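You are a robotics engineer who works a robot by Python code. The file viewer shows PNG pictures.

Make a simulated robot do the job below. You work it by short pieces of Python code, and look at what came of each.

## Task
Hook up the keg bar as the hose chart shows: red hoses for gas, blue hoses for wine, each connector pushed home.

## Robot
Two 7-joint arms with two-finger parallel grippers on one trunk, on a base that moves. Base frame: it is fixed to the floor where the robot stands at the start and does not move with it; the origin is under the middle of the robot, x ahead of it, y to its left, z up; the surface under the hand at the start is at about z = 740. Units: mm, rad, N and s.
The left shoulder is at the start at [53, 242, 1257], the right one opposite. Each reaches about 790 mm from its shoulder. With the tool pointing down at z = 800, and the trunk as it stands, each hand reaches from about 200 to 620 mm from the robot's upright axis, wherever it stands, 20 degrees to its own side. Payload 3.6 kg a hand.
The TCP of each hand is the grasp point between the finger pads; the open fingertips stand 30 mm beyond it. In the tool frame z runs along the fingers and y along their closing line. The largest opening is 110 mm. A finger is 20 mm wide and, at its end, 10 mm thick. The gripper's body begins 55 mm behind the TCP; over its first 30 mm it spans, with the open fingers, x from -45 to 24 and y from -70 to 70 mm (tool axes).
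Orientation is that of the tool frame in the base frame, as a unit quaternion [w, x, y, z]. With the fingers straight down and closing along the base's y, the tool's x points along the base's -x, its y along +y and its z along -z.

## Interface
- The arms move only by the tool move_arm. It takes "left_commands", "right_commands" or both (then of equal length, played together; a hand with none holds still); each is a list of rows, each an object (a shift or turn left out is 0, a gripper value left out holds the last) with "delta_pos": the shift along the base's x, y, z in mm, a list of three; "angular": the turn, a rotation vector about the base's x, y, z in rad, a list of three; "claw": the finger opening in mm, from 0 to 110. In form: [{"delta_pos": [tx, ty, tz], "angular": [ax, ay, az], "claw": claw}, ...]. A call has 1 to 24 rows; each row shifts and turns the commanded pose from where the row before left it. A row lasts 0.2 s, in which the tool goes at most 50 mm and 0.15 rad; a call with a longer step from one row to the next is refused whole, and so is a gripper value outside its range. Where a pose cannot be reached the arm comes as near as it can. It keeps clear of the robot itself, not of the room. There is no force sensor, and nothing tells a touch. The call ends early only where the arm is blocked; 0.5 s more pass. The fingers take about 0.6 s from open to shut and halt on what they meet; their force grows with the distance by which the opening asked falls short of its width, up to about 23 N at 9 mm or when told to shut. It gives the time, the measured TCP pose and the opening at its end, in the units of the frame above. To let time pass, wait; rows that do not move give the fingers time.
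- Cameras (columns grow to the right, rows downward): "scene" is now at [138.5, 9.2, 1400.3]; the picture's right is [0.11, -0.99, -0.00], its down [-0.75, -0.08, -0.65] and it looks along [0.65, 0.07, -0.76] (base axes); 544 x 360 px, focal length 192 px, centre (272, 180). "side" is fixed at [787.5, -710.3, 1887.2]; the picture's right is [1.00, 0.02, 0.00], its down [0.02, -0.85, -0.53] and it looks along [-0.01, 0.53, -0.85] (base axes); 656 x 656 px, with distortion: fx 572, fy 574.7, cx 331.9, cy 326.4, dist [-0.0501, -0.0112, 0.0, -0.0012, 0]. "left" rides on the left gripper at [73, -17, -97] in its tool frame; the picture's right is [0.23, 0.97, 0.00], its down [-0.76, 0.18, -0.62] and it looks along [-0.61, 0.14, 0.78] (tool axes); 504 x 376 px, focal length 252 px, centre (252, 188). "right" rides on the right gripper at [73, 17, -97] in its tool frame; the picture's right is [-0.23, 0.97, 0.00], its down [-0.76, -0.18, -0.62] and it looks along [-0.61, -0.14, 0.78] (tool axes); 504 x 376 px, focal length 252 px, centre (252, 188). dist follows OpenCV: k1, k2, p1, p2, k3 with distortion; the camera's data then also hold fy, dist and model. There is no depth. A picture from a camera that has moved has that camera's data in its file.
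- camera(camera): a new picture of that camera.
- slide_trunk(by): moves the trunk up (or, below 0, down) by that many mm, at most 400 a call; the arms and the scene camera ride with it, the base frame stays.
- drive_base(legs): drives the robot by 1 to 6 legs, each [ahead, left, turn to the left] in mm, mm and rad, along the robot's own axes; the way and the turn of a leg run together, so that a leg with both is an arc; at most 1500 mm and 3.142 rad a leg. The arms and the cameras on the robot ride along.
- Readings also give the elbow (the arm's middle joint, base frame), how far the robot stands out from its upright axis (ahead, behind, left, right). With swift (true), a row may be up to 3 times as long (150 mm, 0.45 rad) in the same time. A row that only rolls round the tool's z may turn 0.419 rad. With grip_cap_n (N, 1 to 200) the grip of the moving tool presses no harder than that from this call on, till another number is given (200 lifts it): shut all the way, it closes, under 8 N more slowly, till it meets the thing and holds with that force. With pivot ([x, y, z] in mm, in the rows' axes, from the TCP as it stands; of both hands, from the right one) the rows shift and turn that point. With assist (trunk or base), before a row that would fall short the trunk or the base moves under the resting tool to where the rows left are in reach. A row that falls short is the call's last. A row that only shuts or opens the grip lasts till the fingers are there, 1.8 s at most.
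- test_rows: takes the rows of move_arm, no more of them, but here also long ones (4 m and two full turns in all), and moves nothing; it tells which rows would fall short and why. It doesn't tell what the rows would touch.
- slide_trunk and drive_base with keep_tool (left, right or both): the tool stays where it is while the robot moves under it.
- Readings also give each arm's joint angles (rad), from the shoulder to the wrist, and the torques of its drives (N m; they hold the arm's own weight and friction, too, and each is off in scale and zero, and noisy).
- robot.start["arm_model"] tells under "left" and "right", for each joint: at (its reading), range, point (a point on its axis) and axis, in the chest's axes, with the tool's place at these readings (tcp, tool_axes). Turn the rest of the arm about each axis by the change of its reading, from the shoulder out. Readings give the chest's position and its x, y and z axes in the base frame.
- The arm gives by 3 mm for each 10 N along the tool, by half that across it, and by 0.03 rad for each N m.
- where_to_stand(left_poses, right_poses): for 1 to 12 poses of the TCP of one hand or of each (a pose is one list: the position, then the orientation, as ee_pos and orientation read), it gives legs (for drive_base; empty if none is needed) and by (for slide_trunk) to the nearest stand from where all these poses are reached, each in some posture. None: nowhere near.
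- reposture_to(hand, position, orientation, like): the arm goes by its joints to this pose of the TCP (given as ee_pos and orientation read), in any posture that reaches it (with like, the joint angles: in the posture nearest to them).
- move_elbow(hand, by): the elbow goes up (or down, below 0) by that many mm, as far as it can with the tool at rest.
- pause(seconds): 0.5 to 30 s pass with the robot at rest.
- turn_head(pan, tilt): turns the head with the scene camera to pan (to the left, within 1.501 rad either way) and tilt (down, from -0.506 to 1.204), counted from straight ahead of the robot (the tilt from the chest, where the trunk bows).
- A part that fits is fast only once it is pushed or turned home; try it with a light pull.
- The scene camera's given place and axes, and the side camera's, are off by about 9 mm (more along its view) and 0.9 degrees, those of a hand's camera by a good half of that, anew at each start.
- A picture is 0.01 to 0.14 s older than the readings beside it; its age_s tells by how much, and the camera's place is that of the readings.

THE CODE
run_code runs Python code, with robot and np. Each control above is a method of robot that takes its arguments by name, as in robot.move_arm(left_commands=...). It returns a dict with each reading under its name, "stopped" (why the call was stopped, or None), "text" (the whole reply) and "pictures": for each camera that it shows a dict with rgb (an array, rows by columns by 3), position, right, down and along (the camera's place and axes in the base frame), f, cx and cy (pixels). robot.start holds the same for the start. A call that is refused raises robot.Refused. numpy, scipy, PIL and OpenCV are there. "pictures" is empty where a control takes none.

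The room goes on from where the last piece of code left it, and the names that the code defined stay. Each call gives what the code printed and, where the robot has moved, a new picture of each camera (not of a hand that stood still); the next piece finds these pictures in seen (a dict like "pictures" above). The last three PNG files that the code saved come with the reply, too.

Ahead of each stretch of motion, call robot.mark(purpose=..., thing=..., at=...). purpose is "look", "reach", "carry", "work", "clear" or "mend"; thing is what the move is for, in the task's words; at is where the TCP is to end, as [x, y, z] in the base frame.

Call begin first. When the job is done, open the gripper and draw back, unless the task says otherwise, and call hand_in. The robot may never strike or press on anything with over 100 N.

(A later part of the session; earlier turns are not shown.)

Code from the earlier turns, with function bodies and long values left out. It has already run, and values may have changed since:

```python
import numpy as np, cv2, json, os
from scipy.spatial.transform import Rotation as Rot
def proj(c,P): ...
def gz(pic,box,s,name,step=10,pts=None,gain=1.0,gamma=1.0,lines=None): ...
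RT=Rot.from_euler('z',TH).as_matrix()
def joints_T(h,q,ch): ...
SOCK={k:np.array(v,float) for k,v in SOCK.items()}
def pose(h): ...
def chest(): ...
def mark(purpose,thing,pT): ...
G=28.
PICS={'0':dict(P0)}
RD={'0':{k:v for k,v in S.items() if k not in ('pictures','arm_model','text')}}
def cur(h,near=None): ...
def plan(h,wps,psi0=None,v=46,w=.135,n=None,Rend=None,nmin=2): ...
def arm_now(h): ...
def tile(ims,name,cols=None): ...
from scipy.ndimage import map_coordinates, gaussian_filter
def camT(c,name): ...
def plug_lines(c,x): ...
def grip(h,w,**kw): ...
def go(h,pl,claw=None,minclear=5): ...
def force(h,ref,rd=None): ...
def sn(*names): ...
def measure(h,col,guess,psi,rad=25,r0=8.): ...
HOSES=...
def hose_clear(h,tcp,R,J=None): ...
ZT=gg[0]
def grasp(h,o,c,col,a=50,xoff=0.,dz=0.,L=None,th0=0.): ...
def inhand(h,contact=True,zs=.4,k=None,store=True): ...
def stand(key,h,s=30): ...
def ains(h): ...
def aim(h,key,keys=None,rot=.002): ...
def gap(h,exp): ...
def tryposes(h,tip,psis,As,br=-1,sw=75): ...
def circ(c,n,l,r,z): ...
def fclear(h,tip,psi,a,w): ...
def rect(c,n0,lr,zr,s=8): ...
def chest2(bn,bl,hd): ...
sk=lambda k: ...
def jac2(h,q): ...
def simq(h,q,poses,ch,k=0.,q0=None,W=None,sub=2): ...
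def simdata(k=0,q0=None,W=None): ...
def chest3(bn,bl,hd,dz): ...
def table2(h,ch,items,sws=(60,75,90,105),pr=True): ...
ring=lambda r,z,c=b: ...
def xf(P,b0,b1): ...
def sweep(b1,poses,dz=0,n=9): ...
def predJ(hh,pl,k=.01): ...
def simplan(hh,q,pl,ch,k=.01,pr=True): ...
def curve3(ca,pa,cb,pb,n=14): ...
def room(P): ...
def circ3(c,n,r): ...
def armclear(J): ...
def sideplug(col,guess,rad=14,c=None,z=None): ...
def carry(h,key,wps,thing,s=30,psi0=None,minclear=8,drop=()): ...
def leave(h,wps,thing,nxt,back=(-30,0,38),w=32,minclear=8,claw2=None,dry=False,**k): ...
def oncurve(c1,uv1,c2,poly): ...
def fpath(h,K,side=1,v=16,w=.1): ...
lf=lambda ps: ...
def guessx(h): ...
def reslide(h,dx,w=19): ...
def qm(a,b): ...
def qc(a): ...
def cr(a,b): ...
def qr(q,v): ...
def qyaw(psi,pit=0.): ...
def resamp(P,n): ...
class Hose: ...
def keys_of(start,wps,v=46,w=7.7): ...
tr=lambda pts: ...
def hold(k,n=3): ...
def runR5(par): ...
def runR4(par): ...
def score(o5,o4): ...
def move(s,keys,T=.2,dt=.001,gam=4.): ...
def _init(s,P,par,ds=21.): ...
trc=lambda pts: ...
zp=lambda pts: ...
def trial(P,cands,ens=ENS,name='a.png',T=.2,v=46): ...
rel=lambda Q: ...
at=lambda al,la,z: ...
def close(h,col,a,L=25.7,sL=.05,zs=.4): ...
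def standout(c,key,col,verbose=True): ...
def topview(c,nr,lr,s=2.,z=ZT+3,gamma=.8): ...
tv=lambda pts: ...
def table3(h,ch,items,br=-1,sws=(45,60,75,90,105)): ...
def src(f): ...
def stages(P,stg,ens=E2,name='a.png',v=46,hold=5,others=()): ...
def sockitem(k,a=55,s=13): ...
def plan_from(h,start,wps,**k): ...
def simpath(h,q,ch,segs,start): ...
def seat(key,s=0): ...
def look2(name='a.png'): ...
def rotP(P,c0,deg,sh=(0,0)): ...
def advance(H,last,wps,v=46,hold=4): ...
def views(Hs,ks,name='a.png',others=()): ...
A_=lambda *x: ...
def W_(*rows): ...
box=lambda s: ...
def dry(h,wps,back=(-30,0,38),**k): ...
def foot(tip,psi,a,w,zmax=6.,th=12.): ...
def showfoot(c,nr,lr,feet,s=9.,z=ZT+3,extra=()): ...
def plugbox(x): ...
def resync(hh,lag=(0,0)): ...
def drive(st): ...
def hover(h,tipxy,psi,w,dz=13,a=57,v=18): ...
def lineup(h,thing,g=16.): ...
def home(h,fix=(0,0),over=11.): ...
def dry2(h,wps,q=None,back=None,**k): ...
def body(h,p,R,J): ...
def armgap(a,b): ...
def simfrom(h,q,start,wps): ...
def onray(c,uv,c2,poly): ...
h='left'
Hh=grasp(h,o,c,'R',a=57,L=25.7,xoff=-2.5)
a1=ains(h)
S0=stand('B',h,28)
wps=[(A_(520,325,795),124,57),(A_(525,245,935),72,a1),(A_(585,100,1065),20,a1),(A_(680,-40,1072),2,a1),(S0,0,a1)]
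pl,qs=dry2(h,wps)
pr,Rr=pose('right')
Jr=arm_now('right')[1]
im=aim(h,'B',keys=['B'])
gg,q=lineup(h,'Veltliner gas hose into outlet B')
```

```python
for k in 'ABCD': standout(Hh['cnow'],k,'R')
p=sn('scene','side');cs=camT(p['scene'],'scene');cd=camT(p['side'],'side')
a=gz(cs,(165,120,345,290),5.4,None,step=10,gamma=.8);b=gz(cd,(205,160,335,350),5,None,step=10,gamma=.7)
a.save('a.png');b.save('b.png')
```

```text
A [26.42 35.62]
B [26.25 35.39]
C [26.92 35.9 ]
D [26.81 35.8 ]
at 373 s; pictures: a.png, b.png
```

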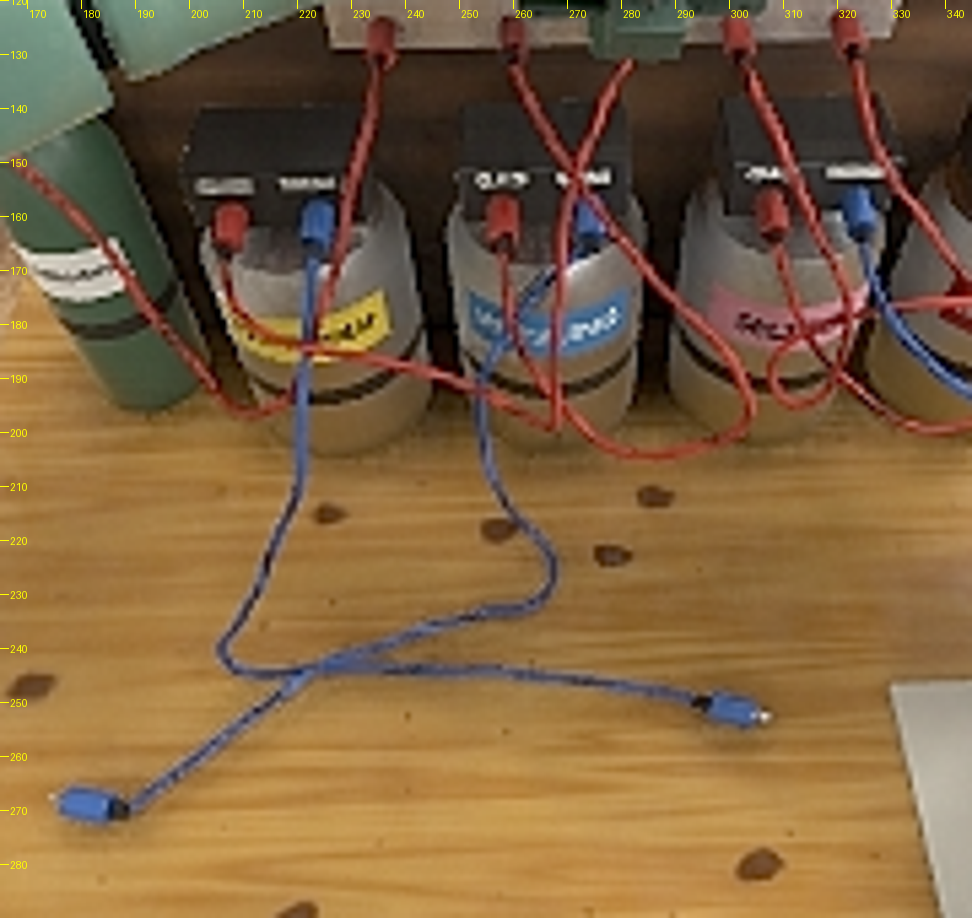

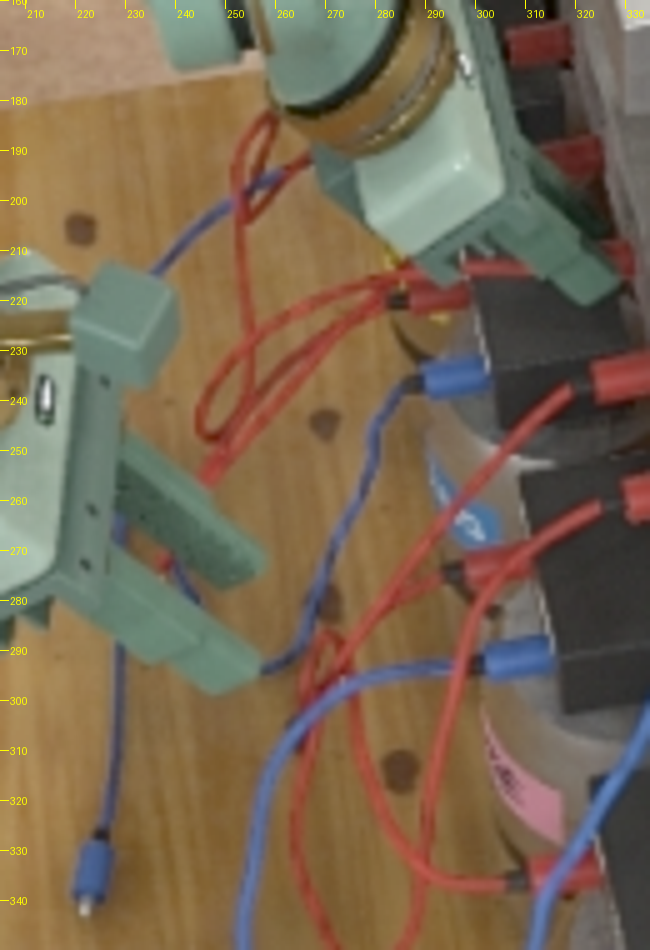

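```python
R1c=curve3(cs,[(207,167),(208,176),(214,182),(222,184),(238,187),(253,192),(264,198),(268,199),(268,185),(269,168),(273,147),(281,132)],
 cd,[(279,171),(268,177),(259,182),(253,191),(253,205),(255,228),(253,243),(247,247),(245,240),(254,228),(270,218),(290,213)])
print(R1c.round())
Ac=curve3(cs,[(258,166),(259,180),(264,192),(273,201),(285,204),(298,201),(304,195),(300,184),(287,170),(273,155),(260,132)],
 cd,[(283,220),(270,227),(256,241),(245,254),(238,268),(235,274),(236,268),(246,257),(265,235),(285,216),(305,195)])
print(Ac.round())
B1c=curve3(cs,[(272,166),(263,174),(256,185),(254,197),(256,210),(263,218),(267,226),(264,231)],cd,[(286,237),(280,246),(277,258),(272,268),(268,281),(265,290),(258,294),(250,288)],n=9)
print(B1c.round())
B1f=np.vstack([[[684,-38,958]],B1c[1:],[[574,35,745],[556,90,745],[541,135,750],[500,180,745],[462,225,745]]]);print('len',np.linalg.norm(np.diff(B1f,axis=0),axis=1).sum())
topview(cs,(420,640),(-180,320),2.5,z=ZT+7).save('a.png')
```

```text
[[ 697.  165.  953.]
 [ 670.  156.  954.]
 [ 642.  140.  950.]
 [ 629.  107.  947.]
 [ 625.   74.  940.]
 [ 623.   44.  929.]
 [ 618.   18.  915.]
 [ 598.  -13.  917.]
 [ 597.  -16.  950.]
 [ 620.  -17.  979.]
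 [ 641.  -22. 1001.]
 [ 665.  -26. 1013.]
 [ 692.  -36. 1029.]
 [ 698.  -58. 1059.]]
[[ 684.   11.  960.]
 [ 660.    9.  951.]
 [ 632.    3.  930.]
 [ 606.  -12.  919.]
 [ 586.  -38.  917.]
 [ 573.  -73.  927.]
 [ 568. -104.  950.]
 [ 584. -101.  981.]
 [ 610.  -84.  991.]
 [ 632.  -65.  997.]
 [ 659.  -44. 1003.]
 [ 685.  -28. 1010.]
 [ 710.  -13. 1020.]
 [ 736.   -0. 1038.]]
[[685. -31. 955.]
 [686.  -4. 923.]
 [680.  18. 886.]
 [668.  29. 842.]
 [655.  29. 800.]
 [640.  20. 773.]
 [627.   2. 755.]
 [609. -11. 742.]
 [583.   1. 751.]]
len 560.5515998773794
at 373 s; pictures: a.png
```

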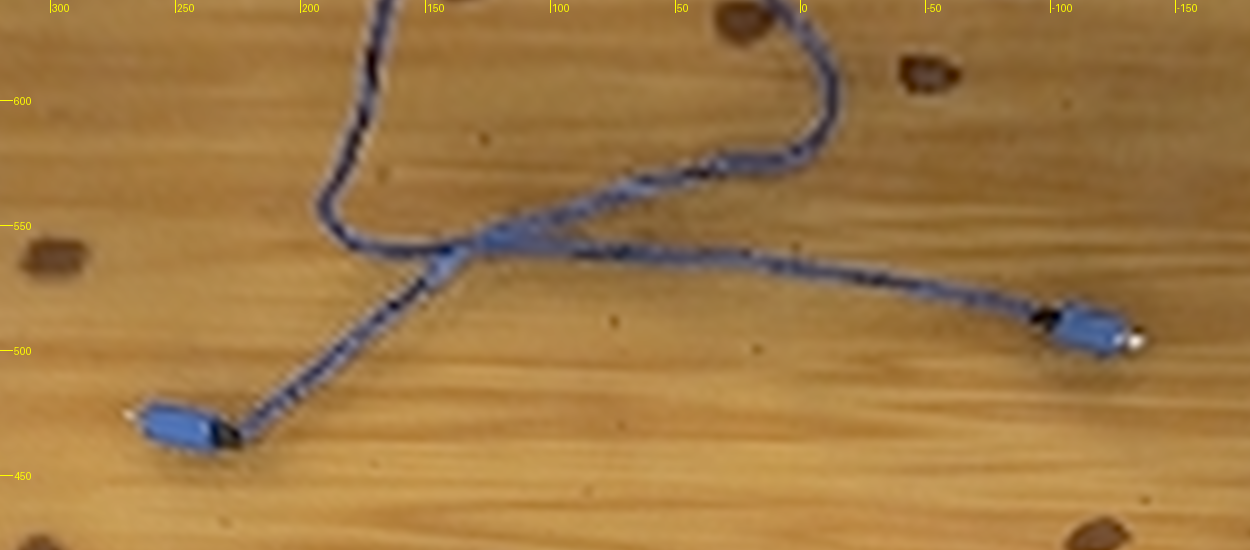

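```python
R1c[-1]=[744,-59,1036];R1c[0]=[684,160,958];HOSES['R1']=R1c;HOSES['A']=Ac
wps=W_((670,-10,1105,3,57),(560,150,1040,30,57),(485,235,890,62,57),(471,257,797,76,57))
pl=leave(h,wps,'x',None,dry=True)
qs,Js=simplan(h,arm_now(h)[0],pl,chest(),pr=False)
print([hose_clear(h,p_,R_,J)[0][0] for (p_,R_),J in zip(pl,Js)])
q=simpath(h,qs[-1],chest(),[('down',W_((469,247,750,76,57))),('T1',W_((474,243,800,72,57),(520,205,950,42,57),(610,152,1095,8,57),(735,137,1116,0,56),(765,137,1116,0,56)))],wps[-1])
mark('clear','red hose at outlet B',pl[1][0]);grip(h,24)
g,q,F=gap(h,0)
for k in 'ABCD': standout(Hh['cnow'],k,'R')
gz(Hh['cnow'],(100,70,480,230),3.6,'b.png',step=0,gamma=.7);
```

```text
left 16 rows; clear ((38, 'grip-plugB'), 0) hose ((61, 'grip-R1'), 2) | every row is in reach
sim sw [96 95 94 92 89 86 82 80 77 75 74 73 73 73 74 74] margin 0.19 row 10 joint 4 arm (117, 'tap2') all (38, 'grip-plugB') hose (37, 'grip-R1')
[9, 37, 61, 76, 87, 100, 107, 107, 105, 104, 108, 109, 104, 88, 75, 67]
  down  rows  3 margin  0.38 (row 0 j3) sw  76 arm (139, 'table') hose (47, 'grip-B3')
  T1    rows 15 margin  0.17 (row 7 j4) sw  99 arm (146, 'tap1') hose (54, 'grip-B3')
front-socket [0.12 0.05 0.64] match 0.87 force [-1.6  0.7  1.1] lag [ 0.5 -0.9  1. ] slip [-0.5 -0.5 -0.4]
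A [26.63 35.81]
B [26.32 35.48]
C [26.93 35.98]
D [26.71 35.82]
at 374 s; pictures: scene, left, side, b.png
```

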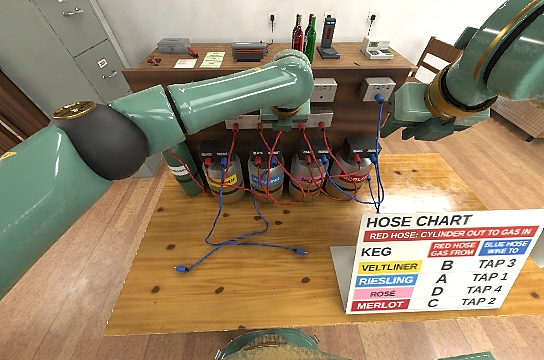

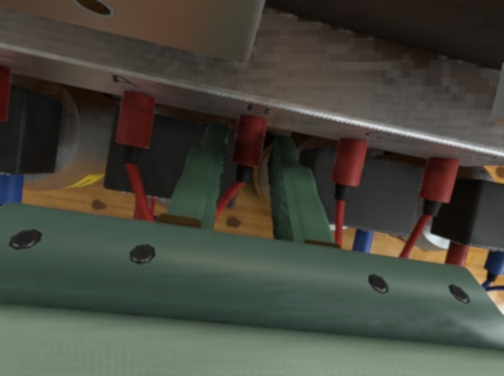

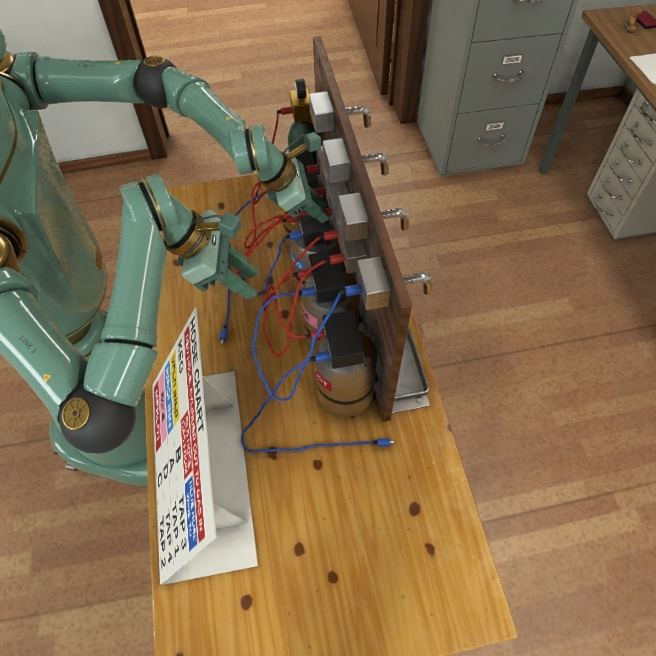

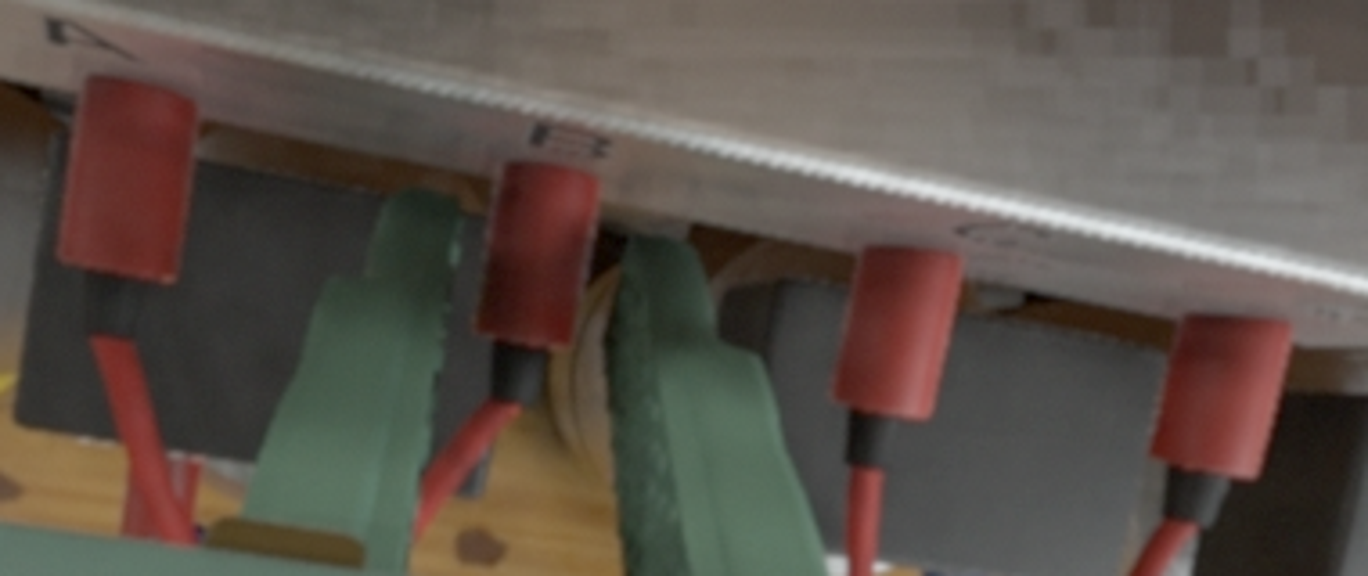

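```python
def rims(c,key,col,ths=np.radians(np.arange(-45,46,7.5)),verbose=True):
    s=SOCK[key];a=c['rgb'].astype(float);a=(a/255.)
    M=a[...,0]-(a[...,1]+a[...,2])/2 if col=='R' else a[...,2]-(a[...,1]+a[...,0])/2
    e=c['position']-s;e[0]=0;e/=np.linalg.norm(e);t=np.cross([1,0,0],e);out=[]
    for x0,sg_ in((-26.2,1),(-0.2,-1)):
        xs=np.arange(x0-3.5,x0+3.51,.1);v=[]
        for th in ths:
            pr=map_coordinates(M,(proj(c,s+np.outer(xs,[1,0,0])+7.5*(e*np.cos(th)+t*np.sin(th)))[:,::-1]-.5).T,order=1)*sg_
            lo,hi=pr[12:20].mean(),pr[-20:-12].mean();v.append(xs[-21]+.05-.1*np.clip((pr[20:-20]-lo)/(hi-lo),-.2,1.2).sum())
        out.append((-np.median(v),np.std(v)))
    if verbose: print(key,'rear %.2f±%.2f front %.2f±%.2f  mid %.2f L %.2f'%(*out[0],*out[1],(out[0][0]+out[1][0])/2,out[0][0]-out[1][0]))
    return out
for k in 'ABCD': rims(Hh['cnow'],k,'R')
print('aim pic');
for k in 'ACD': rims(Hh['cref'],k,'R')
```

```text
A rear 26.70±0.09 front 0.75±0.21  mid 13.72 L 25.95
B rear 26.35±0.14 front 0.22±0.18  mid 13.29 L 26.13
C rear 26.80±0.12 front 1.18±0.27  mid 13.99 L 25.62
D rear 26.62±0.14 front 1.23±0.36  mid 13.92 L 25.39
aim pic
A rear 26.84±0.54 front 0.60±0.23  mid 13.72 L 26.24
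C rear 27.53±0.20 front 0.98±0.18  mid 14.26 L 26.56
D rear 26.94±0.13 front 0.74±0.12  mid 13.84 L 26.20
at 374 s; pictures: none, as the robot has not moved
```

```python
rows=[]
for k,v in PICS.items():
    for hh in ('left','right'):
        if hh in v:
            try: c=camT(v[hh],hh)
            except Exception as e: continue
            if c['position'][0]>660 and c['position'][2]>1050:
                rows.append((k,hh,c['position'].round(1),RD[k].get('time') if k in RD else None))
for r in rows: print(r)
```

```text
('11', 'left', array([ 674.2,   22.5, 1096.9]), 31.4)
('12', 'left', array([ 673.3,   22.6, 1096.9]), 33.3)
('13', 'left', array([ 678.9,   23.5, 1098.2]), 34.0)
('14', 'left', array([ 681.7,   21.9, 1097.4]), 34.8)
('15', 'left', array([ 680.1,   22.5, 1096.5]), 35.7)
('30', 'left', array([ 709.7,   13.8, 1175. ]), 54.8)
('31', 'left', array([ 736.1,   13.8, 1173.5]), 56.1)
('32', 'left', array([ 743.2,   13.6, 1175.7]), 56.8)
('33', 'left', array([ 739.8,   13.1, 1173.9]), 57.6)
('41', 'right', array([ 709. ,   58.2, 1173.9]), 87.9)
('43', 'right', array([ 735.9,   57.2, 1172.5]), 89.1)
('44', 'right', array([ 742.8,   59. , 1174.6]), 90.0)
('45', 'right', array([ 740.3,   58.3, 1173.9]), 90.8)
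('46', 'right', array([ 739.6,   57.9, 1171.4]), 91.4)
('54', 'left', array([ 692.8,  293.4, 1167.4]), 107.0)
('55', 'left', array([ 692.8,  293.4, 1167.4]), 107.0)
('56', 'left', array([ 721.6,  292.8, 1170.5]), 108.8)
('57', 'left', array([ 725.,  292., 1171.]), 109.4)
('58', 'left', array([ 722.9,  291.9, 1170.5]), 110.0)
('61', 'right', array([ 794.4, -561.6, 1209.7]), 119.9)
('67', 'right', array([ 687.4, -152.5, 1096. ]), 136.4)
('68', 'right', array([ 692.5, -152.5, 1094.7]), 137.4)
('69', 'right', array([ 689. , -152.8, 1095.3]), 138.4)
('74', 'right', array([ 724.7, -192.9, 1173.1]), 149.2)
('75', 'right', array([ 750.9, -192.1, 1172.9]), 150.6)
('76', 'right', array([ 760.1, -191.3, 1173.6]), 151.3)
('77', 'right', array([ 755.2, -193. , 1173.3]), 152.4)
('82', 'right', array([ 667.4, -302.8, 1097. ]), 168.4)
('84', 'right', array([ 694.9, -303. , 1096.9]), 170.5)
('85', 'right', array([ 700.5, -303.1, 1097.7]), 171.3)
('86', 'right', array([ 697. , -303.6, 1098. ]), 172.0)
('87', 'right', array([ 697. , -303.6, 1098. ]), 172.0)
('104', 'right', array([ 726.1, -132.9, 1172.7]), 212.1)
('106', 'right', array([ 754.1, -133.3, 1174.1]), 213.7)
('107', 'right', array([ 760.8, -131.5, 1174.5]), 214.4)
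('108', 'right', array([ 759. , -132. , 1174.1]), 215.0)
('115', 'right', array([ 664.6, -351.9, 1095.9]), 231.7)
('117', 'right', array([ 690.6, -350.6, 1096.3]), 233.0)
('118', 'right', array([ 696.4, -351.7, 1096.6]), 234.0)
('119', 'right', array([ 694.3, -351. , 1097.2]), 234.7)
('135', 'left', array([ 667.5, -159.9, 1122.4]), 271.1)
('136', 'left', array([ 678.5, -174.5, 1097.1]), 272.4)
('137', 'left', array([ 678.5, -174.5, 1097.1]), 272.4)
('138', 'left', array([ 693.7, -175.5, 1099. ]), 273.8)
('139', 'left', array([ 689.8, -175.2, 1098. ]), 275.7)
('140', 'left', array([ 694.2, -174.6, 1098.5]), 277.2)
('141', 'left', array([ 692.3, -174.6, 1098.1]), 277.8)
('149', 'left', array([ 721. , -302.4, 1254.1]), 293.0)
('150', 'left', array([ 748.2, -300.8, 1256.1]), 294.4)
('151', 'left', array([ 753.8, -301.5, 1255.8]), 295.0)
('152', 'left', array([ 749.8, -300.4, 1255.7]), 296.0)
('160', 'left', array([ 662.3,  -30.6, 1117.1]), 312.5)
('161', 'left', array([ 662.3,  -30.6, 1117.1]), 312.5)
('162', 'left', array([ 676.4,  -25. , 1097.8]), 313.5)
('163', 'left', array([ 689.9,  -25.6, 1099.5]), 314.6)
('164', 'left', array([ 695.8,  -25.8, 1098.9]), 315.2)
('165', 'left', array([ 692.1,  -25. , 1098.4]), 316.0)
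('166', 'left', array([ 685. ,   22.2, 1109.2]), 318.6)
('167', 'left', array([ 693.6,   24.1, 1098.7]), 320.3)
('168', 'left', array([ 696.2,   23. , 1099.2]), 321.2)
('169', 'left', array([ 693.9,   22.9, 1098.8]), 321.9)
('179', 'right', array([ 679.4,  100.2, 1096.1]), 339.5)
('180', 'right', array([ 679.4,  100.2, 1096.1]), 339.5)
('181', 'right', array([ 694.6,   99.2, 1097.1]), 340.9)
('182', 'right', array([ 700.1,   99.4, 1097.1]), 341.7)
('183', 'right', array([ 697.1,   98.8, 1096.7]), 342.4)
('188', 'left', array([ 664.1,  172. , 1100.2]), 352.7)
('190', 'left', array([ 673.7,  171.6, 1096.8]), 353.6)
('191', 'left', array([ 687.5,  172.9, 1099.2]), 354.8)
('192', 'left', array([ 693.6,  173.4, 1101. ]), 355.5)
('193', 'left', array([ 689.8,  172.6, 1098.3]), 356.5)
('195', 'left', array([ 691.9,  171.4, 1097.7]), 357.6)
('199', 'left', array([ 722.6,  -47.8, 1174.6]), 368.8)
('201', 'left', array([ 734.6,  -45.8, 1175.9]), 370.1)
('202', 'left', array([ 749.6,  -46.6, 1176.9]), 371.4)
('203', 'left', array([ 754. ,  -47.3, 1178.1]), 372.1)
('204', 'left', array([ 751. ,  -45.8, 1177. ]), 372.8)
('206', 'left', array([ 750.8,  -46. , 1176.8]), 373.5)
at 374 s; pictures: none, as the robot has not moved
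```

```python
c=Hh['cnow']
for zt in (1060,1063,1066,1070):
    ns=np.arange(770,790,.1);pr=np.mean([map_coordinates(c['rgb'].astype(float).mean(2),(proj(c,np.c_[ns,0*ns+l,0*ns+zt])[:,::-1]-.5).T,order=1) for l in np.arange(-150,-20,2)],0);print(zt,ns[pr.argmax()])
def edgefit(c,zt,l0,l1):
    ns=np.arange(773,786,.1);ls=np.arange(l0,l1,4.);g=c['rgb'].astype(float).min(2);o=[]
    for l in ls:
        uv=proj(c,np.c_[ns,0*ns+l,0*ns+zt])
        if uv.min()<2 or uv[:,0].max()>500: continue
        pr=np.mean([map_coordinates(g,(proj(c,np.c_[ns,0*ns+l+d,0*ns+zt])[:,::-1]-.5).T,order=1) for d in(-1.5,-.5,.5,1.5)],0);gd=np.gradient(gaussian_filter(pr,3));i=gd[5:-5].argmax()+5;o.append((l,ns[i]))
    o=np.array(o);w=np.ones(len(o),bool)
    for _ in range(4): pf=np.polyfit(o[w,0],o[w,1],1);r=o[:,1]-np.polyval(pf,o[:,0]);w=np.abs(r)<max(.25,2*np.median(np.abs(r)))
    return pf,r[w].std(),w.sum()
print(edgefit(c,1065.8,-190,60))
```

```text
1060 782.4000000000028
1063 781.6000000000026
1066 780.8000000000025
1070 779.7000000000022
(array([ -0.  , 779.69]), np.float64(0.063256705707314), np.int64(53))
at 374 s; pictures: none, as the robot has not moved
```

```python
def fixcam(c,l0,l1):
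    c=dict(c)
    for _ in range(2):
        pf,sd,n_=edgefit(c,1065.8,l0,l1);Rz=Rot.from_rotvec([0,0,pf[0]]).as_matrix()
        for k in('right','down','along'): c[k]=Rz@c[k]
        c['position']=c['position']+[779.69-np.polyval(pf,c['position'][1]),0,0]
    return c,sd
groups={'A':(['30','31','32','33'],'left'),'IN':(['41','43','44','45','46'],'right'),'D':(['74','75','76','77'],'right'),'C':(['104','106','107','108'],'right'),'B':(['199','201','202','203','204','206'],'left')}
order=list(groups)
for gi,(key,(ks_,hh)) in enumerate(groups.items()):
    for k in ks_:
        c=camT(PICS[k][hh],hh);l=c['position'][1];c,sd=fixcam(c,max(-195,l-110),min(95,l+110));s=''
        for kk in order[:gi+1]:
            if abs(SOCK[kk][1]-l)<140 and (kk!=key or k in ks_[(-2 if key not in('IN','B') else -3):]):
                o=rims(c,kk,'R',verbose=False);s+=' | %s r%.2f f%.2f m%.2f'%(kk,o[0][0],o[1][0],(o[0][0]+o[1][0])/2)
        print(key,k,'F%5.1f sd%.2f'%(force(hh,RD[ks_[0]],RD[k])[0],sd),s)
```

```text
A 30 F  0.0 sd0.05 
A 31 F 12.2 sd0.05 
A 32 F 21.5 sd0.06  | A r27.57 f-0.00 m13.78
A 33 F -4.2 sd0.06  | A r27.82 f0.59 m14.20
IN 41 F  0.0 sd0.00  | A r27.41 f1.66 m14.54
IN 43 F  8.9 sd0.07  | A r27.07 f1.10 m14.09
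IN 44 F 23.1 sd0.06  | A r27.46 f1.89 m14.68 | IN r27.32 f0.26 m13.79
IN 45 F  1.5 sd0.07  | A r27.44 f1.13 m14.29 | IN r27.99 f0.42 m14.21
IN 46 F -1.6 sd0.05  | A r26.97 f1.58 m14.28 | IN r26.91 f0.67 m13.79
D 74 F  0.0 sd0.07 
D 75 F  9.9 sd0.09 
D 76 F 22.9 sd0.09  | D r26.79 f0.66 m13.73
D 77 F  1.2 sd0.09  | D r27.17 f0.94 m14.05
C 104 F  0.0 sd0.07  | A r27.00 f0.76 m13.88 | D r27.61 f1.77 m14.69
C 106 F 10.6 sd0.09  | A r26.24 f0.75 m13.49 | D r26.93 f2.03 m14.48
C 107 F 21.5 sd0.09  | A r26.24 f1.01 m13.63 | D r26.99 f1.64 m14.31 | C r26.61 f0.14 m13.38
C 108 F  4.5 sd0.08  | A r26.20 f0.78 m13.49 | D r26.98 f1.51 m14.25 | C r26.58 f0.40 m13.49
code275:10: RuntimeWarning: invalid value encountered in divide
  lo,hi=pr[12:20].mean(),pr[-20:-12].mean();v.append(xs[-21]+.05-.1*np.clip((pr[20:-20]-lo)/(hi-lo),-.2,1.2).sum())
B 199 F  0.0 sd0.06  | A r26.92 f0.72 m13.82 | IN rnan fnan mnan | D r27.15 f1.14 m14.15 | C r27.67 f1.28 m14.48
B 201 F -0.6 sd0.07  | A r26.86 f0.89 m13.88 | IN rnan fnan mnan | D r27.08 f1.59 m14.33 | C r27.32 f1.23 m14.27
B 202 F  8.9 sd0.07  | A r26.74 f0.71 m13.73 | IN rnan fnan mnan | D r27.11 f1.71 m14.41 | C r27.12 f1.39 m14.25
B 203 F 25.5 sd0.08  | A r26.86 f0.85 m13.85 | IN rnan fnan mnan | D r27.06 f2.03 m14.54 | C r27.13 f1.82 m14.47 | B r26.83 f0.16 m13.50
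B 204 F  1.5 sd0.06  | A r26.84 f0.80 m13.82 | IN rnan fnan mnan | D r27.04 f1.51 m14.28 | C r27.10 f1.67 m14.38 | B r27.09 f0.08 m13.59
B 206 F -1.6 sd0.06  | A r26.88 f0.88 m13.88 | IN rnan fnan mnan | D r26.92 f1.65 m14.28 | C r27.06 f1.42 m14.24 | B r26.65 f0.28 m13.47
at 374 s; pictures: none, as the robot has not moved
```

```python
def tipn(hh,k):
    rd=RD[k];p_=RT.T@np.array(rd[hh+'_ee_pos']);q_=rd[hh+'_orientation'];R_=RT.T@Rot.from_quat([q_[1],q_[2],q_[3],q_[0]]).as_matrix();return p_+G*R_[:,2]
print([k for k in RD['11'] if 'left' in k])
def series(hh,ks_,ref):
    for k in ks_:
        try: print(k,'t',RD[k]['time'],'tip',tipn(hh,k).round(2),'cmd',(RD[k]['cmd'][hh][0]+G*RD[k]['cmd'][hh][1][:,2]).round(1) if 'cmd' in RD[k] else '', 'F',force(hh,RD[ref],RD[k])[:3].round(1),'w',RD[k][hh+'_gripper_width'])
        except Exception as e: print(k,e)
series('left',[str(i) for i in range(9,17)],'10')
series('left',[str(i) for i in range(165,171)],'166')
series('right',['104','106','107','108'],'104');series('left',['199','202','203','204','206'],'199')
```

```text
['left_ee_pos', 'left_orientation', 'left_gripper_width', 'left_joint angles', 'left_joint torques', 'left_elbow', 'trunk travel left (down, up)', "left joints allow a turn about the tool's z of"]
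9 t 24.0 tip [ 662.78  317.83 1163.64] cmd  F [-1.1  0.1  0.8] w 14.7
10 t 29.7 tip [676.81   8.76 959.14] cmd  F [0. 0. 0.] w 14.7
11 t 31.4 tip [701.45   8.88 959.51] cmd  F [ 4.8 -0.8 -1.4] w 14.7
12 t 33.3 tip [700.08   9.77 959.34] cmd  F [11.6 -2.8 -3. ] w 14.7
13 t 34.0 tip [705.09  10.03 960.67] cmd  F [12.2 -3.3 -1.4] w 14.7
14 t 34.8 tip [707.24   8.51 959.69] cmd  F [18.  -3.5  1. ] w 14.6
15 t 35.7 tip [708.26   9.02 959.33] cmd  F [-5.6  1.5 -0.6] w 14.6
16 '16'
165 t 316.0 tip [703.36 -38.09 958.76] cmd [703.8 -37.7 958.9] F [-1.5 -1.5  3.9] w 14.3
166 t 318.6 tip [695.81   8.86 969.52] cmd [696.8  10.3 969.9] F [0. 0. 0.] w 24.3
167 t 320.3 tip [704.21  11.09 959.  ] cmd [704.4  11.3 958.9] F [-0.3  1.5  2.5] w 14.7
168 t 321.2 tip [704.54  10.17 959.35] cmd [715.9  11.3 958.9] F [22.7 -2.8  2. ] w 14.7
169 t 321.9 tip [704.52  10.16 959.1 ] cmd [705.2  11.3 958.9] F [ 2.9 -0.8  0.3] w 14.7
170 t 326.6 tip [441.63 349.74 900.16] cmd [440. 350. 900.] F [-1.1 -0.4  3.2] w 31.6
104 t 212.1 tip [ 736.27 -119.51 1034.87] cmd [ 736.3 -119.  1035.7] F [0. 0. 0.] w 14.8
106 t 213.7 tip [ 761.83 -120.06 1036.1 ] cmd [ 767.5 -118.8 1037.3] F [10.6  0.9 -0. ] w 14.8
107 t 214.4 tip [ 767.39 -118.53 1036.38] cmd [ 777.5 -118.8 1037.3] F [21.5  4.7  2. ] w 14.8
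108 t 215.0 tip [ 767.37 -118.52 1036.17] cmd [ 766.5 -118.8 1037.3] F [4.5 0.9 0.1] w 14.8
199 t 368.8 tip [ 735.72  -60.28 1035.07] cmd [ 735.4  -58.9 1035.7] F [0. 0. 0.] w 14.3
202 t 371.4 tip [ 761.09  -59.6  1037.29] cmd [ 764.1  -57.9 1036.3] F [ 8.9 -2.1  1.8] w 14.3
203 t 372.1 tip [ 763.48  -59.7  1038.28] cmd [ 774.1  -57.9 1036.3] F [25.5 -5.9  5. ] w 14.4
204 t 372.8 tip [ 763.84  -58.67 1037.43] cmd [ 763.1  -57.9 1036.3] F [ 1.5 -0.6 -0.1] w 14.3
206 t 373.5 tip [ 763.6   -58.83 1037.23] cmd [ 763.1  -57.9 1036.3] F [-1.6  0.7  1.1] w 24.5
at 374 s; pictures: none, as the robot has not moved
```

```python
h='left'
wps=W_((670,-10,1105,3,57),(560,150,1040,30,57),(485,235,890,62,57),(471,257,797,76,57))
P,psi,a=cur(h,0);pl=plan(h,[(P+[-30,0,38],psi,a)]+wps,psi0=psi)
mark('reach','free end of Riesling wine hose',pl[-1][0])
go(h,pl,claw=[None]*4+[34.]*(len(pl)-4))
o,c=measure(h,'B',[469,249],76,r0=7.5)
gz(c,(170,70,340,230),5,'b.png',step=0,gamma=.8,lines=plug_lines(c,o['x']));pics=look2()
```

```text
left 16 rows; clear ((38, 'grip-plugB'), 0) hose ((61, 'grip-R1'), 2) | every row is in reach
left tip [472.05 255.57 797.67] psi,a [75.8 56.8] lag [ 1.03 -1.51  0.62] [ 0.22  0.06 -0.18] w 34.2 sw 71 q [ 1.48  0.46 -2.24  2.    1.56 -1.92  0.52] [(81, 'grip-table'), (148, 'wrist-table')]
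found P [469.45 247.05 749.68] psi 78.9 pit 0.0 r 7.97 L 26.97 n [13, 13, 11, 11] rms 0.39
at 377 s; pictures: scene, left, side, b.png, a.png
```

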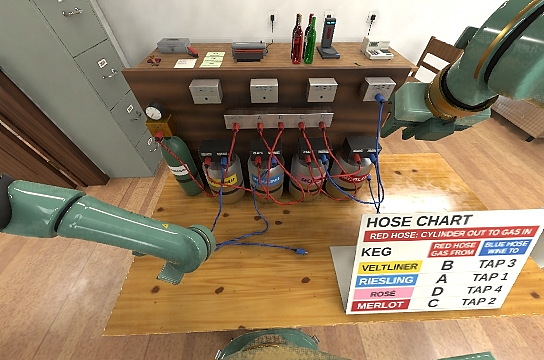

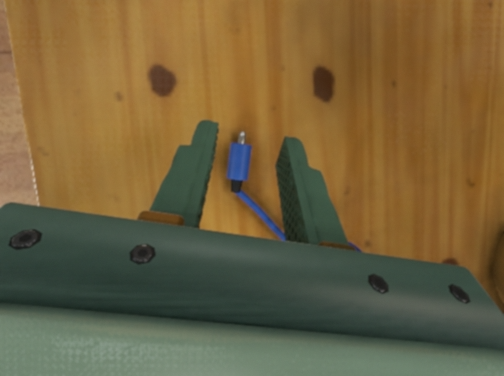

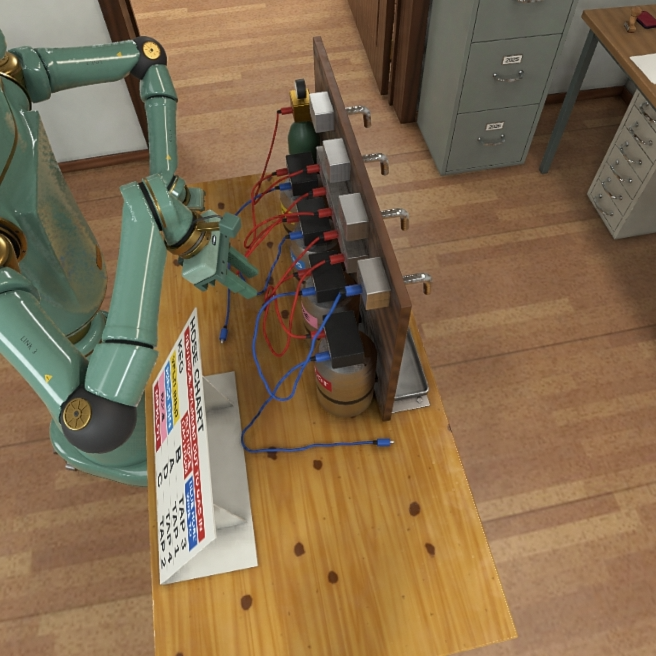

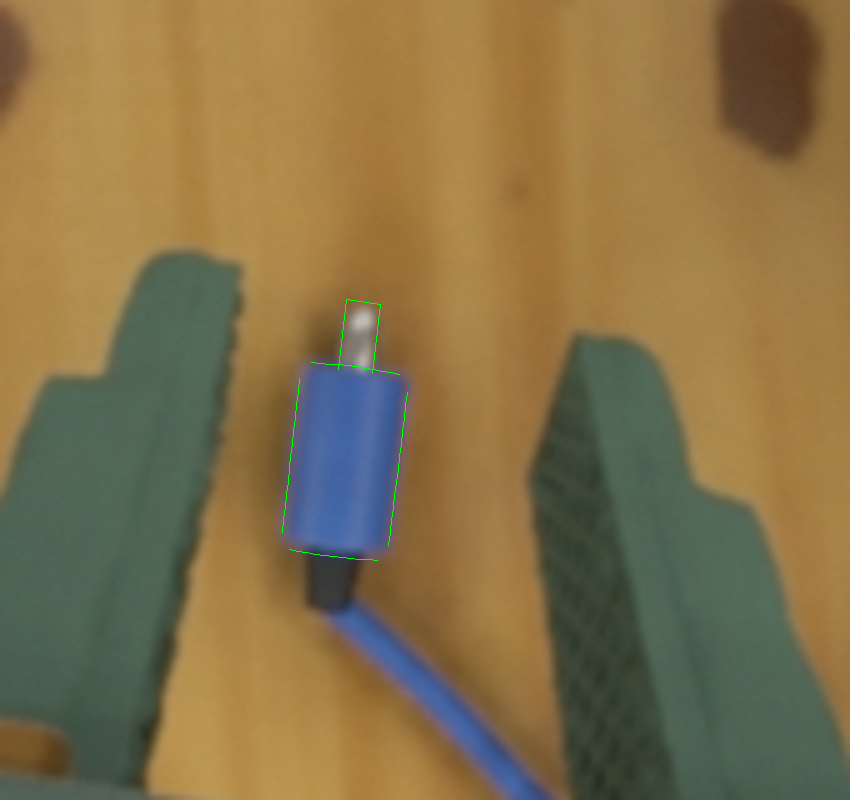

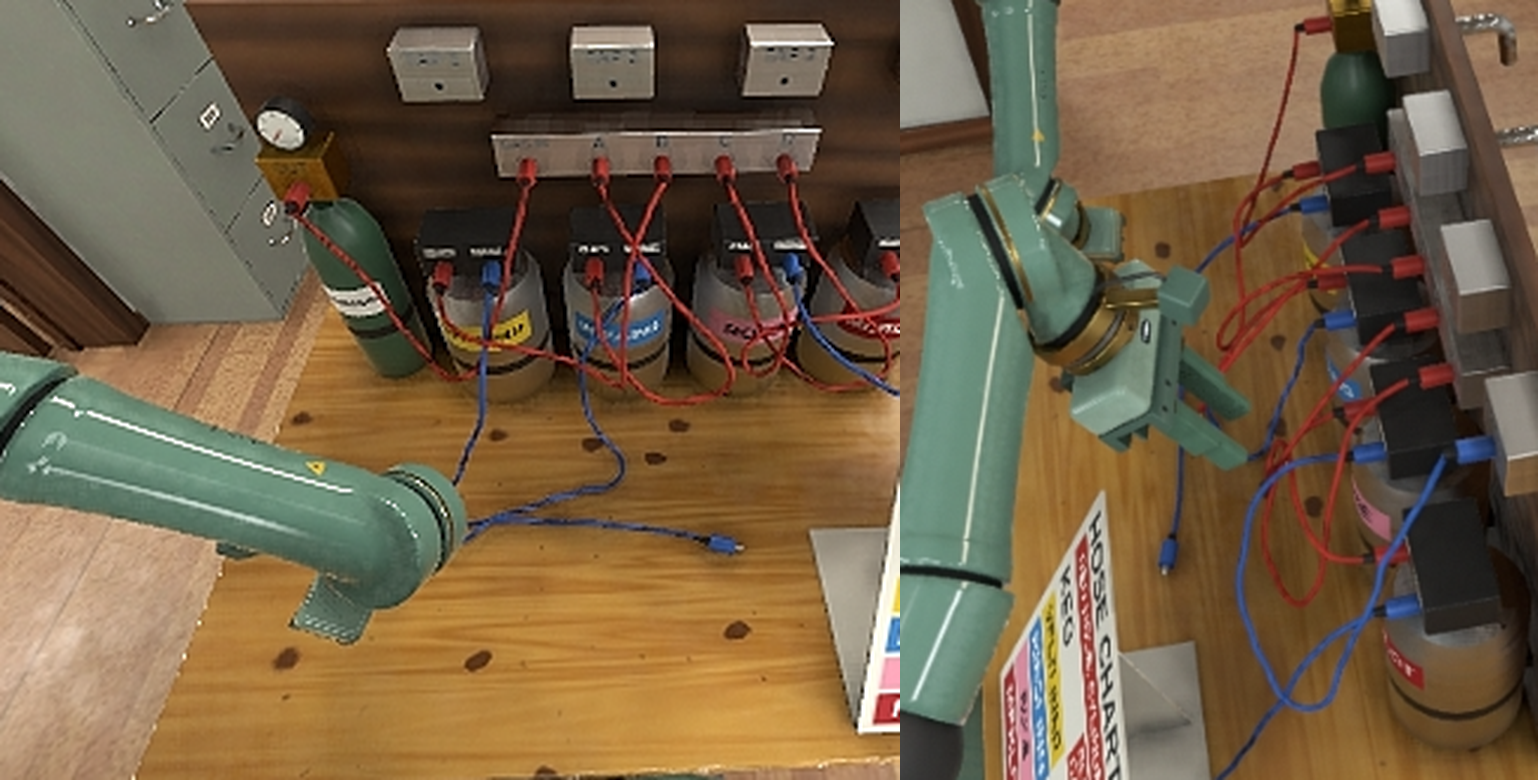

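```python
Hh=grasp(h,o,c,'B',a=57,L=25.7,xoff=-2.5)
guessx(h);ims=inhand(h,contact=True,zs=.4);print(Hh)
tile(ims,'a.png')
```

```text
left tip [468.27 245.14 749.07] psi,a [78.8 56.8] lag [ 0.17 -1.42  0.65] [ 0.18 -0.14 -0.14] w 14.7 sw 73 q [ 1.35  0.4  -2.23  1.84  1.5  -1.85  0.52] [(33, 'grip-table'), (100, 'wrist-table')]
tilt fit x 2.85 z -0.37 pitch -0.3 L 25.68  pin z -0.48 res [ 1.  -0.2  1.9 -2.8 -1.2 -0.3 -0. ]
{'col': 'B', 'r': 7.5249999999999995, 'L': np.float64(25.684880230498017), 'a': 57, 'x': np.float64(2.8501706713742676), 'th': np.float64(-0.005647577812017823), 'sL': 0.05, 'z': np.float64(-0.37282810915947945), 'pic': '209', 'z0': np.float64(-0.03876650293784767)}
at 380 s; pictures: scene, left, side, a.png
```

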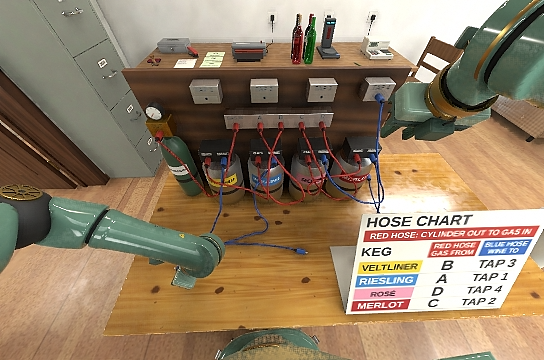

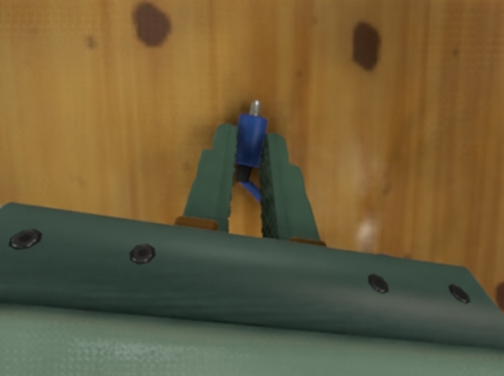

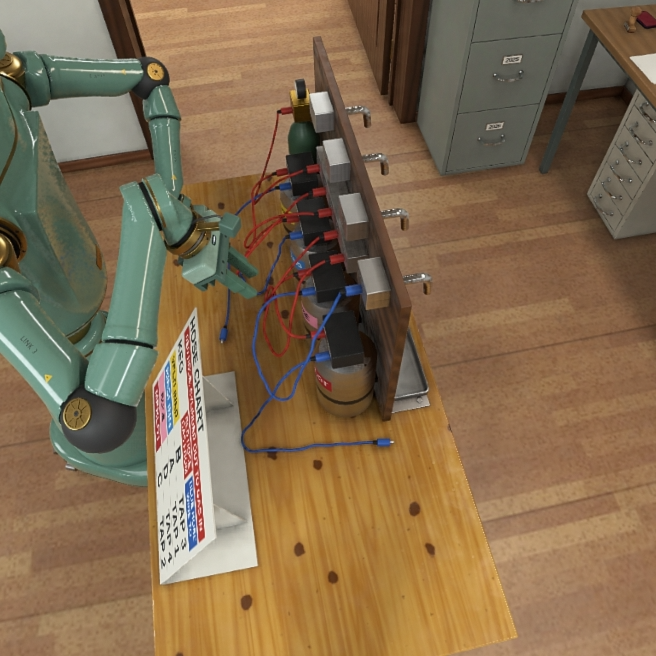

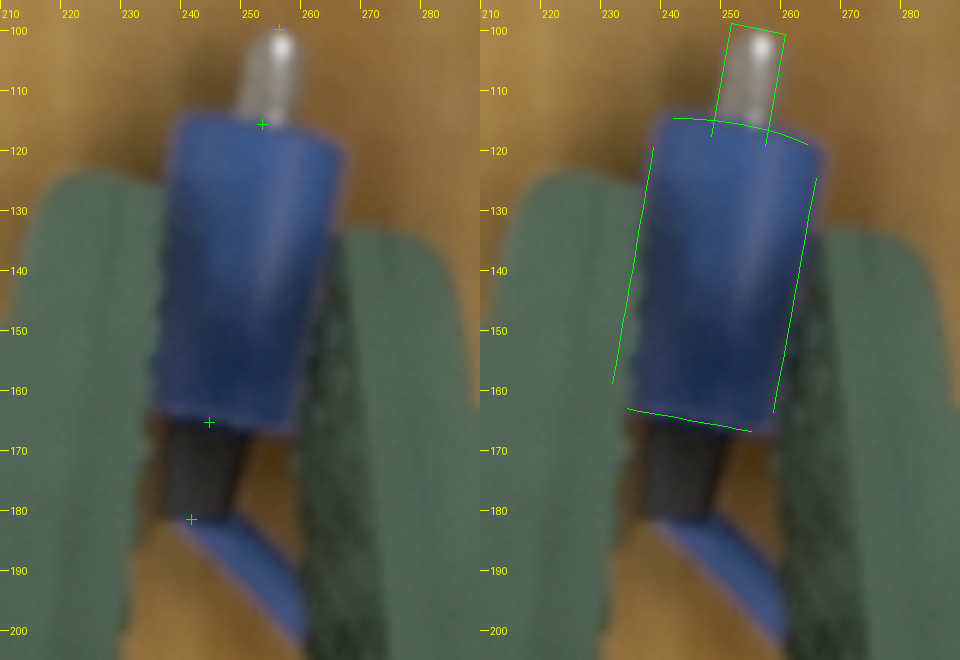

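```python
carry(h,'T1',[(A_(473,241,795),75,57),(A_(522,205,950),42),(A_(615,152,1095),8)],'Riesling wine hose to Tap 1',s=28)
im=aim(h,'T1',keys=['T1']);tile([im],'b.png');pics=look2()
```

```text
sim sw [73 72 72 72 72 72 74 75 77 79 83 86 89 91 93] margin 0.17 row 7 joint 4 arm (157, 'table') all (51, 'grip-table') hose (62, 'grip-B3')
left 15 rows; clear ((51, 'grip-table'), 0) hose ((76, 'grip-B3'), 2) | every row is in reach
left tip [ 736.38  136.27 1118.03] psi,a [ 0.3 56.6] lag [ 0.8  -0.56  2.04] [-0.14 -0.1   0.33] w 14.7 sw 92 q [ 1.8   0.48 -1.48  1.62  1.69 -1.71 -1.53] [(53, 'grip-tap1'), (115, 'cam-tap1')]
(168, 'tap1')
edge change since grasp [-0.4  0.5 -0.9]
rings ['T1'] cam shift [-0.33  0.84 -0.16] [-0.   -0.01 -0.  ] res 0.00 sd z 1.42
offset to socket [-27.57   0.69   1.65] axis [0.19 0.09]
at 383 s; pictures: scene, left, side, b.png, a.png
```

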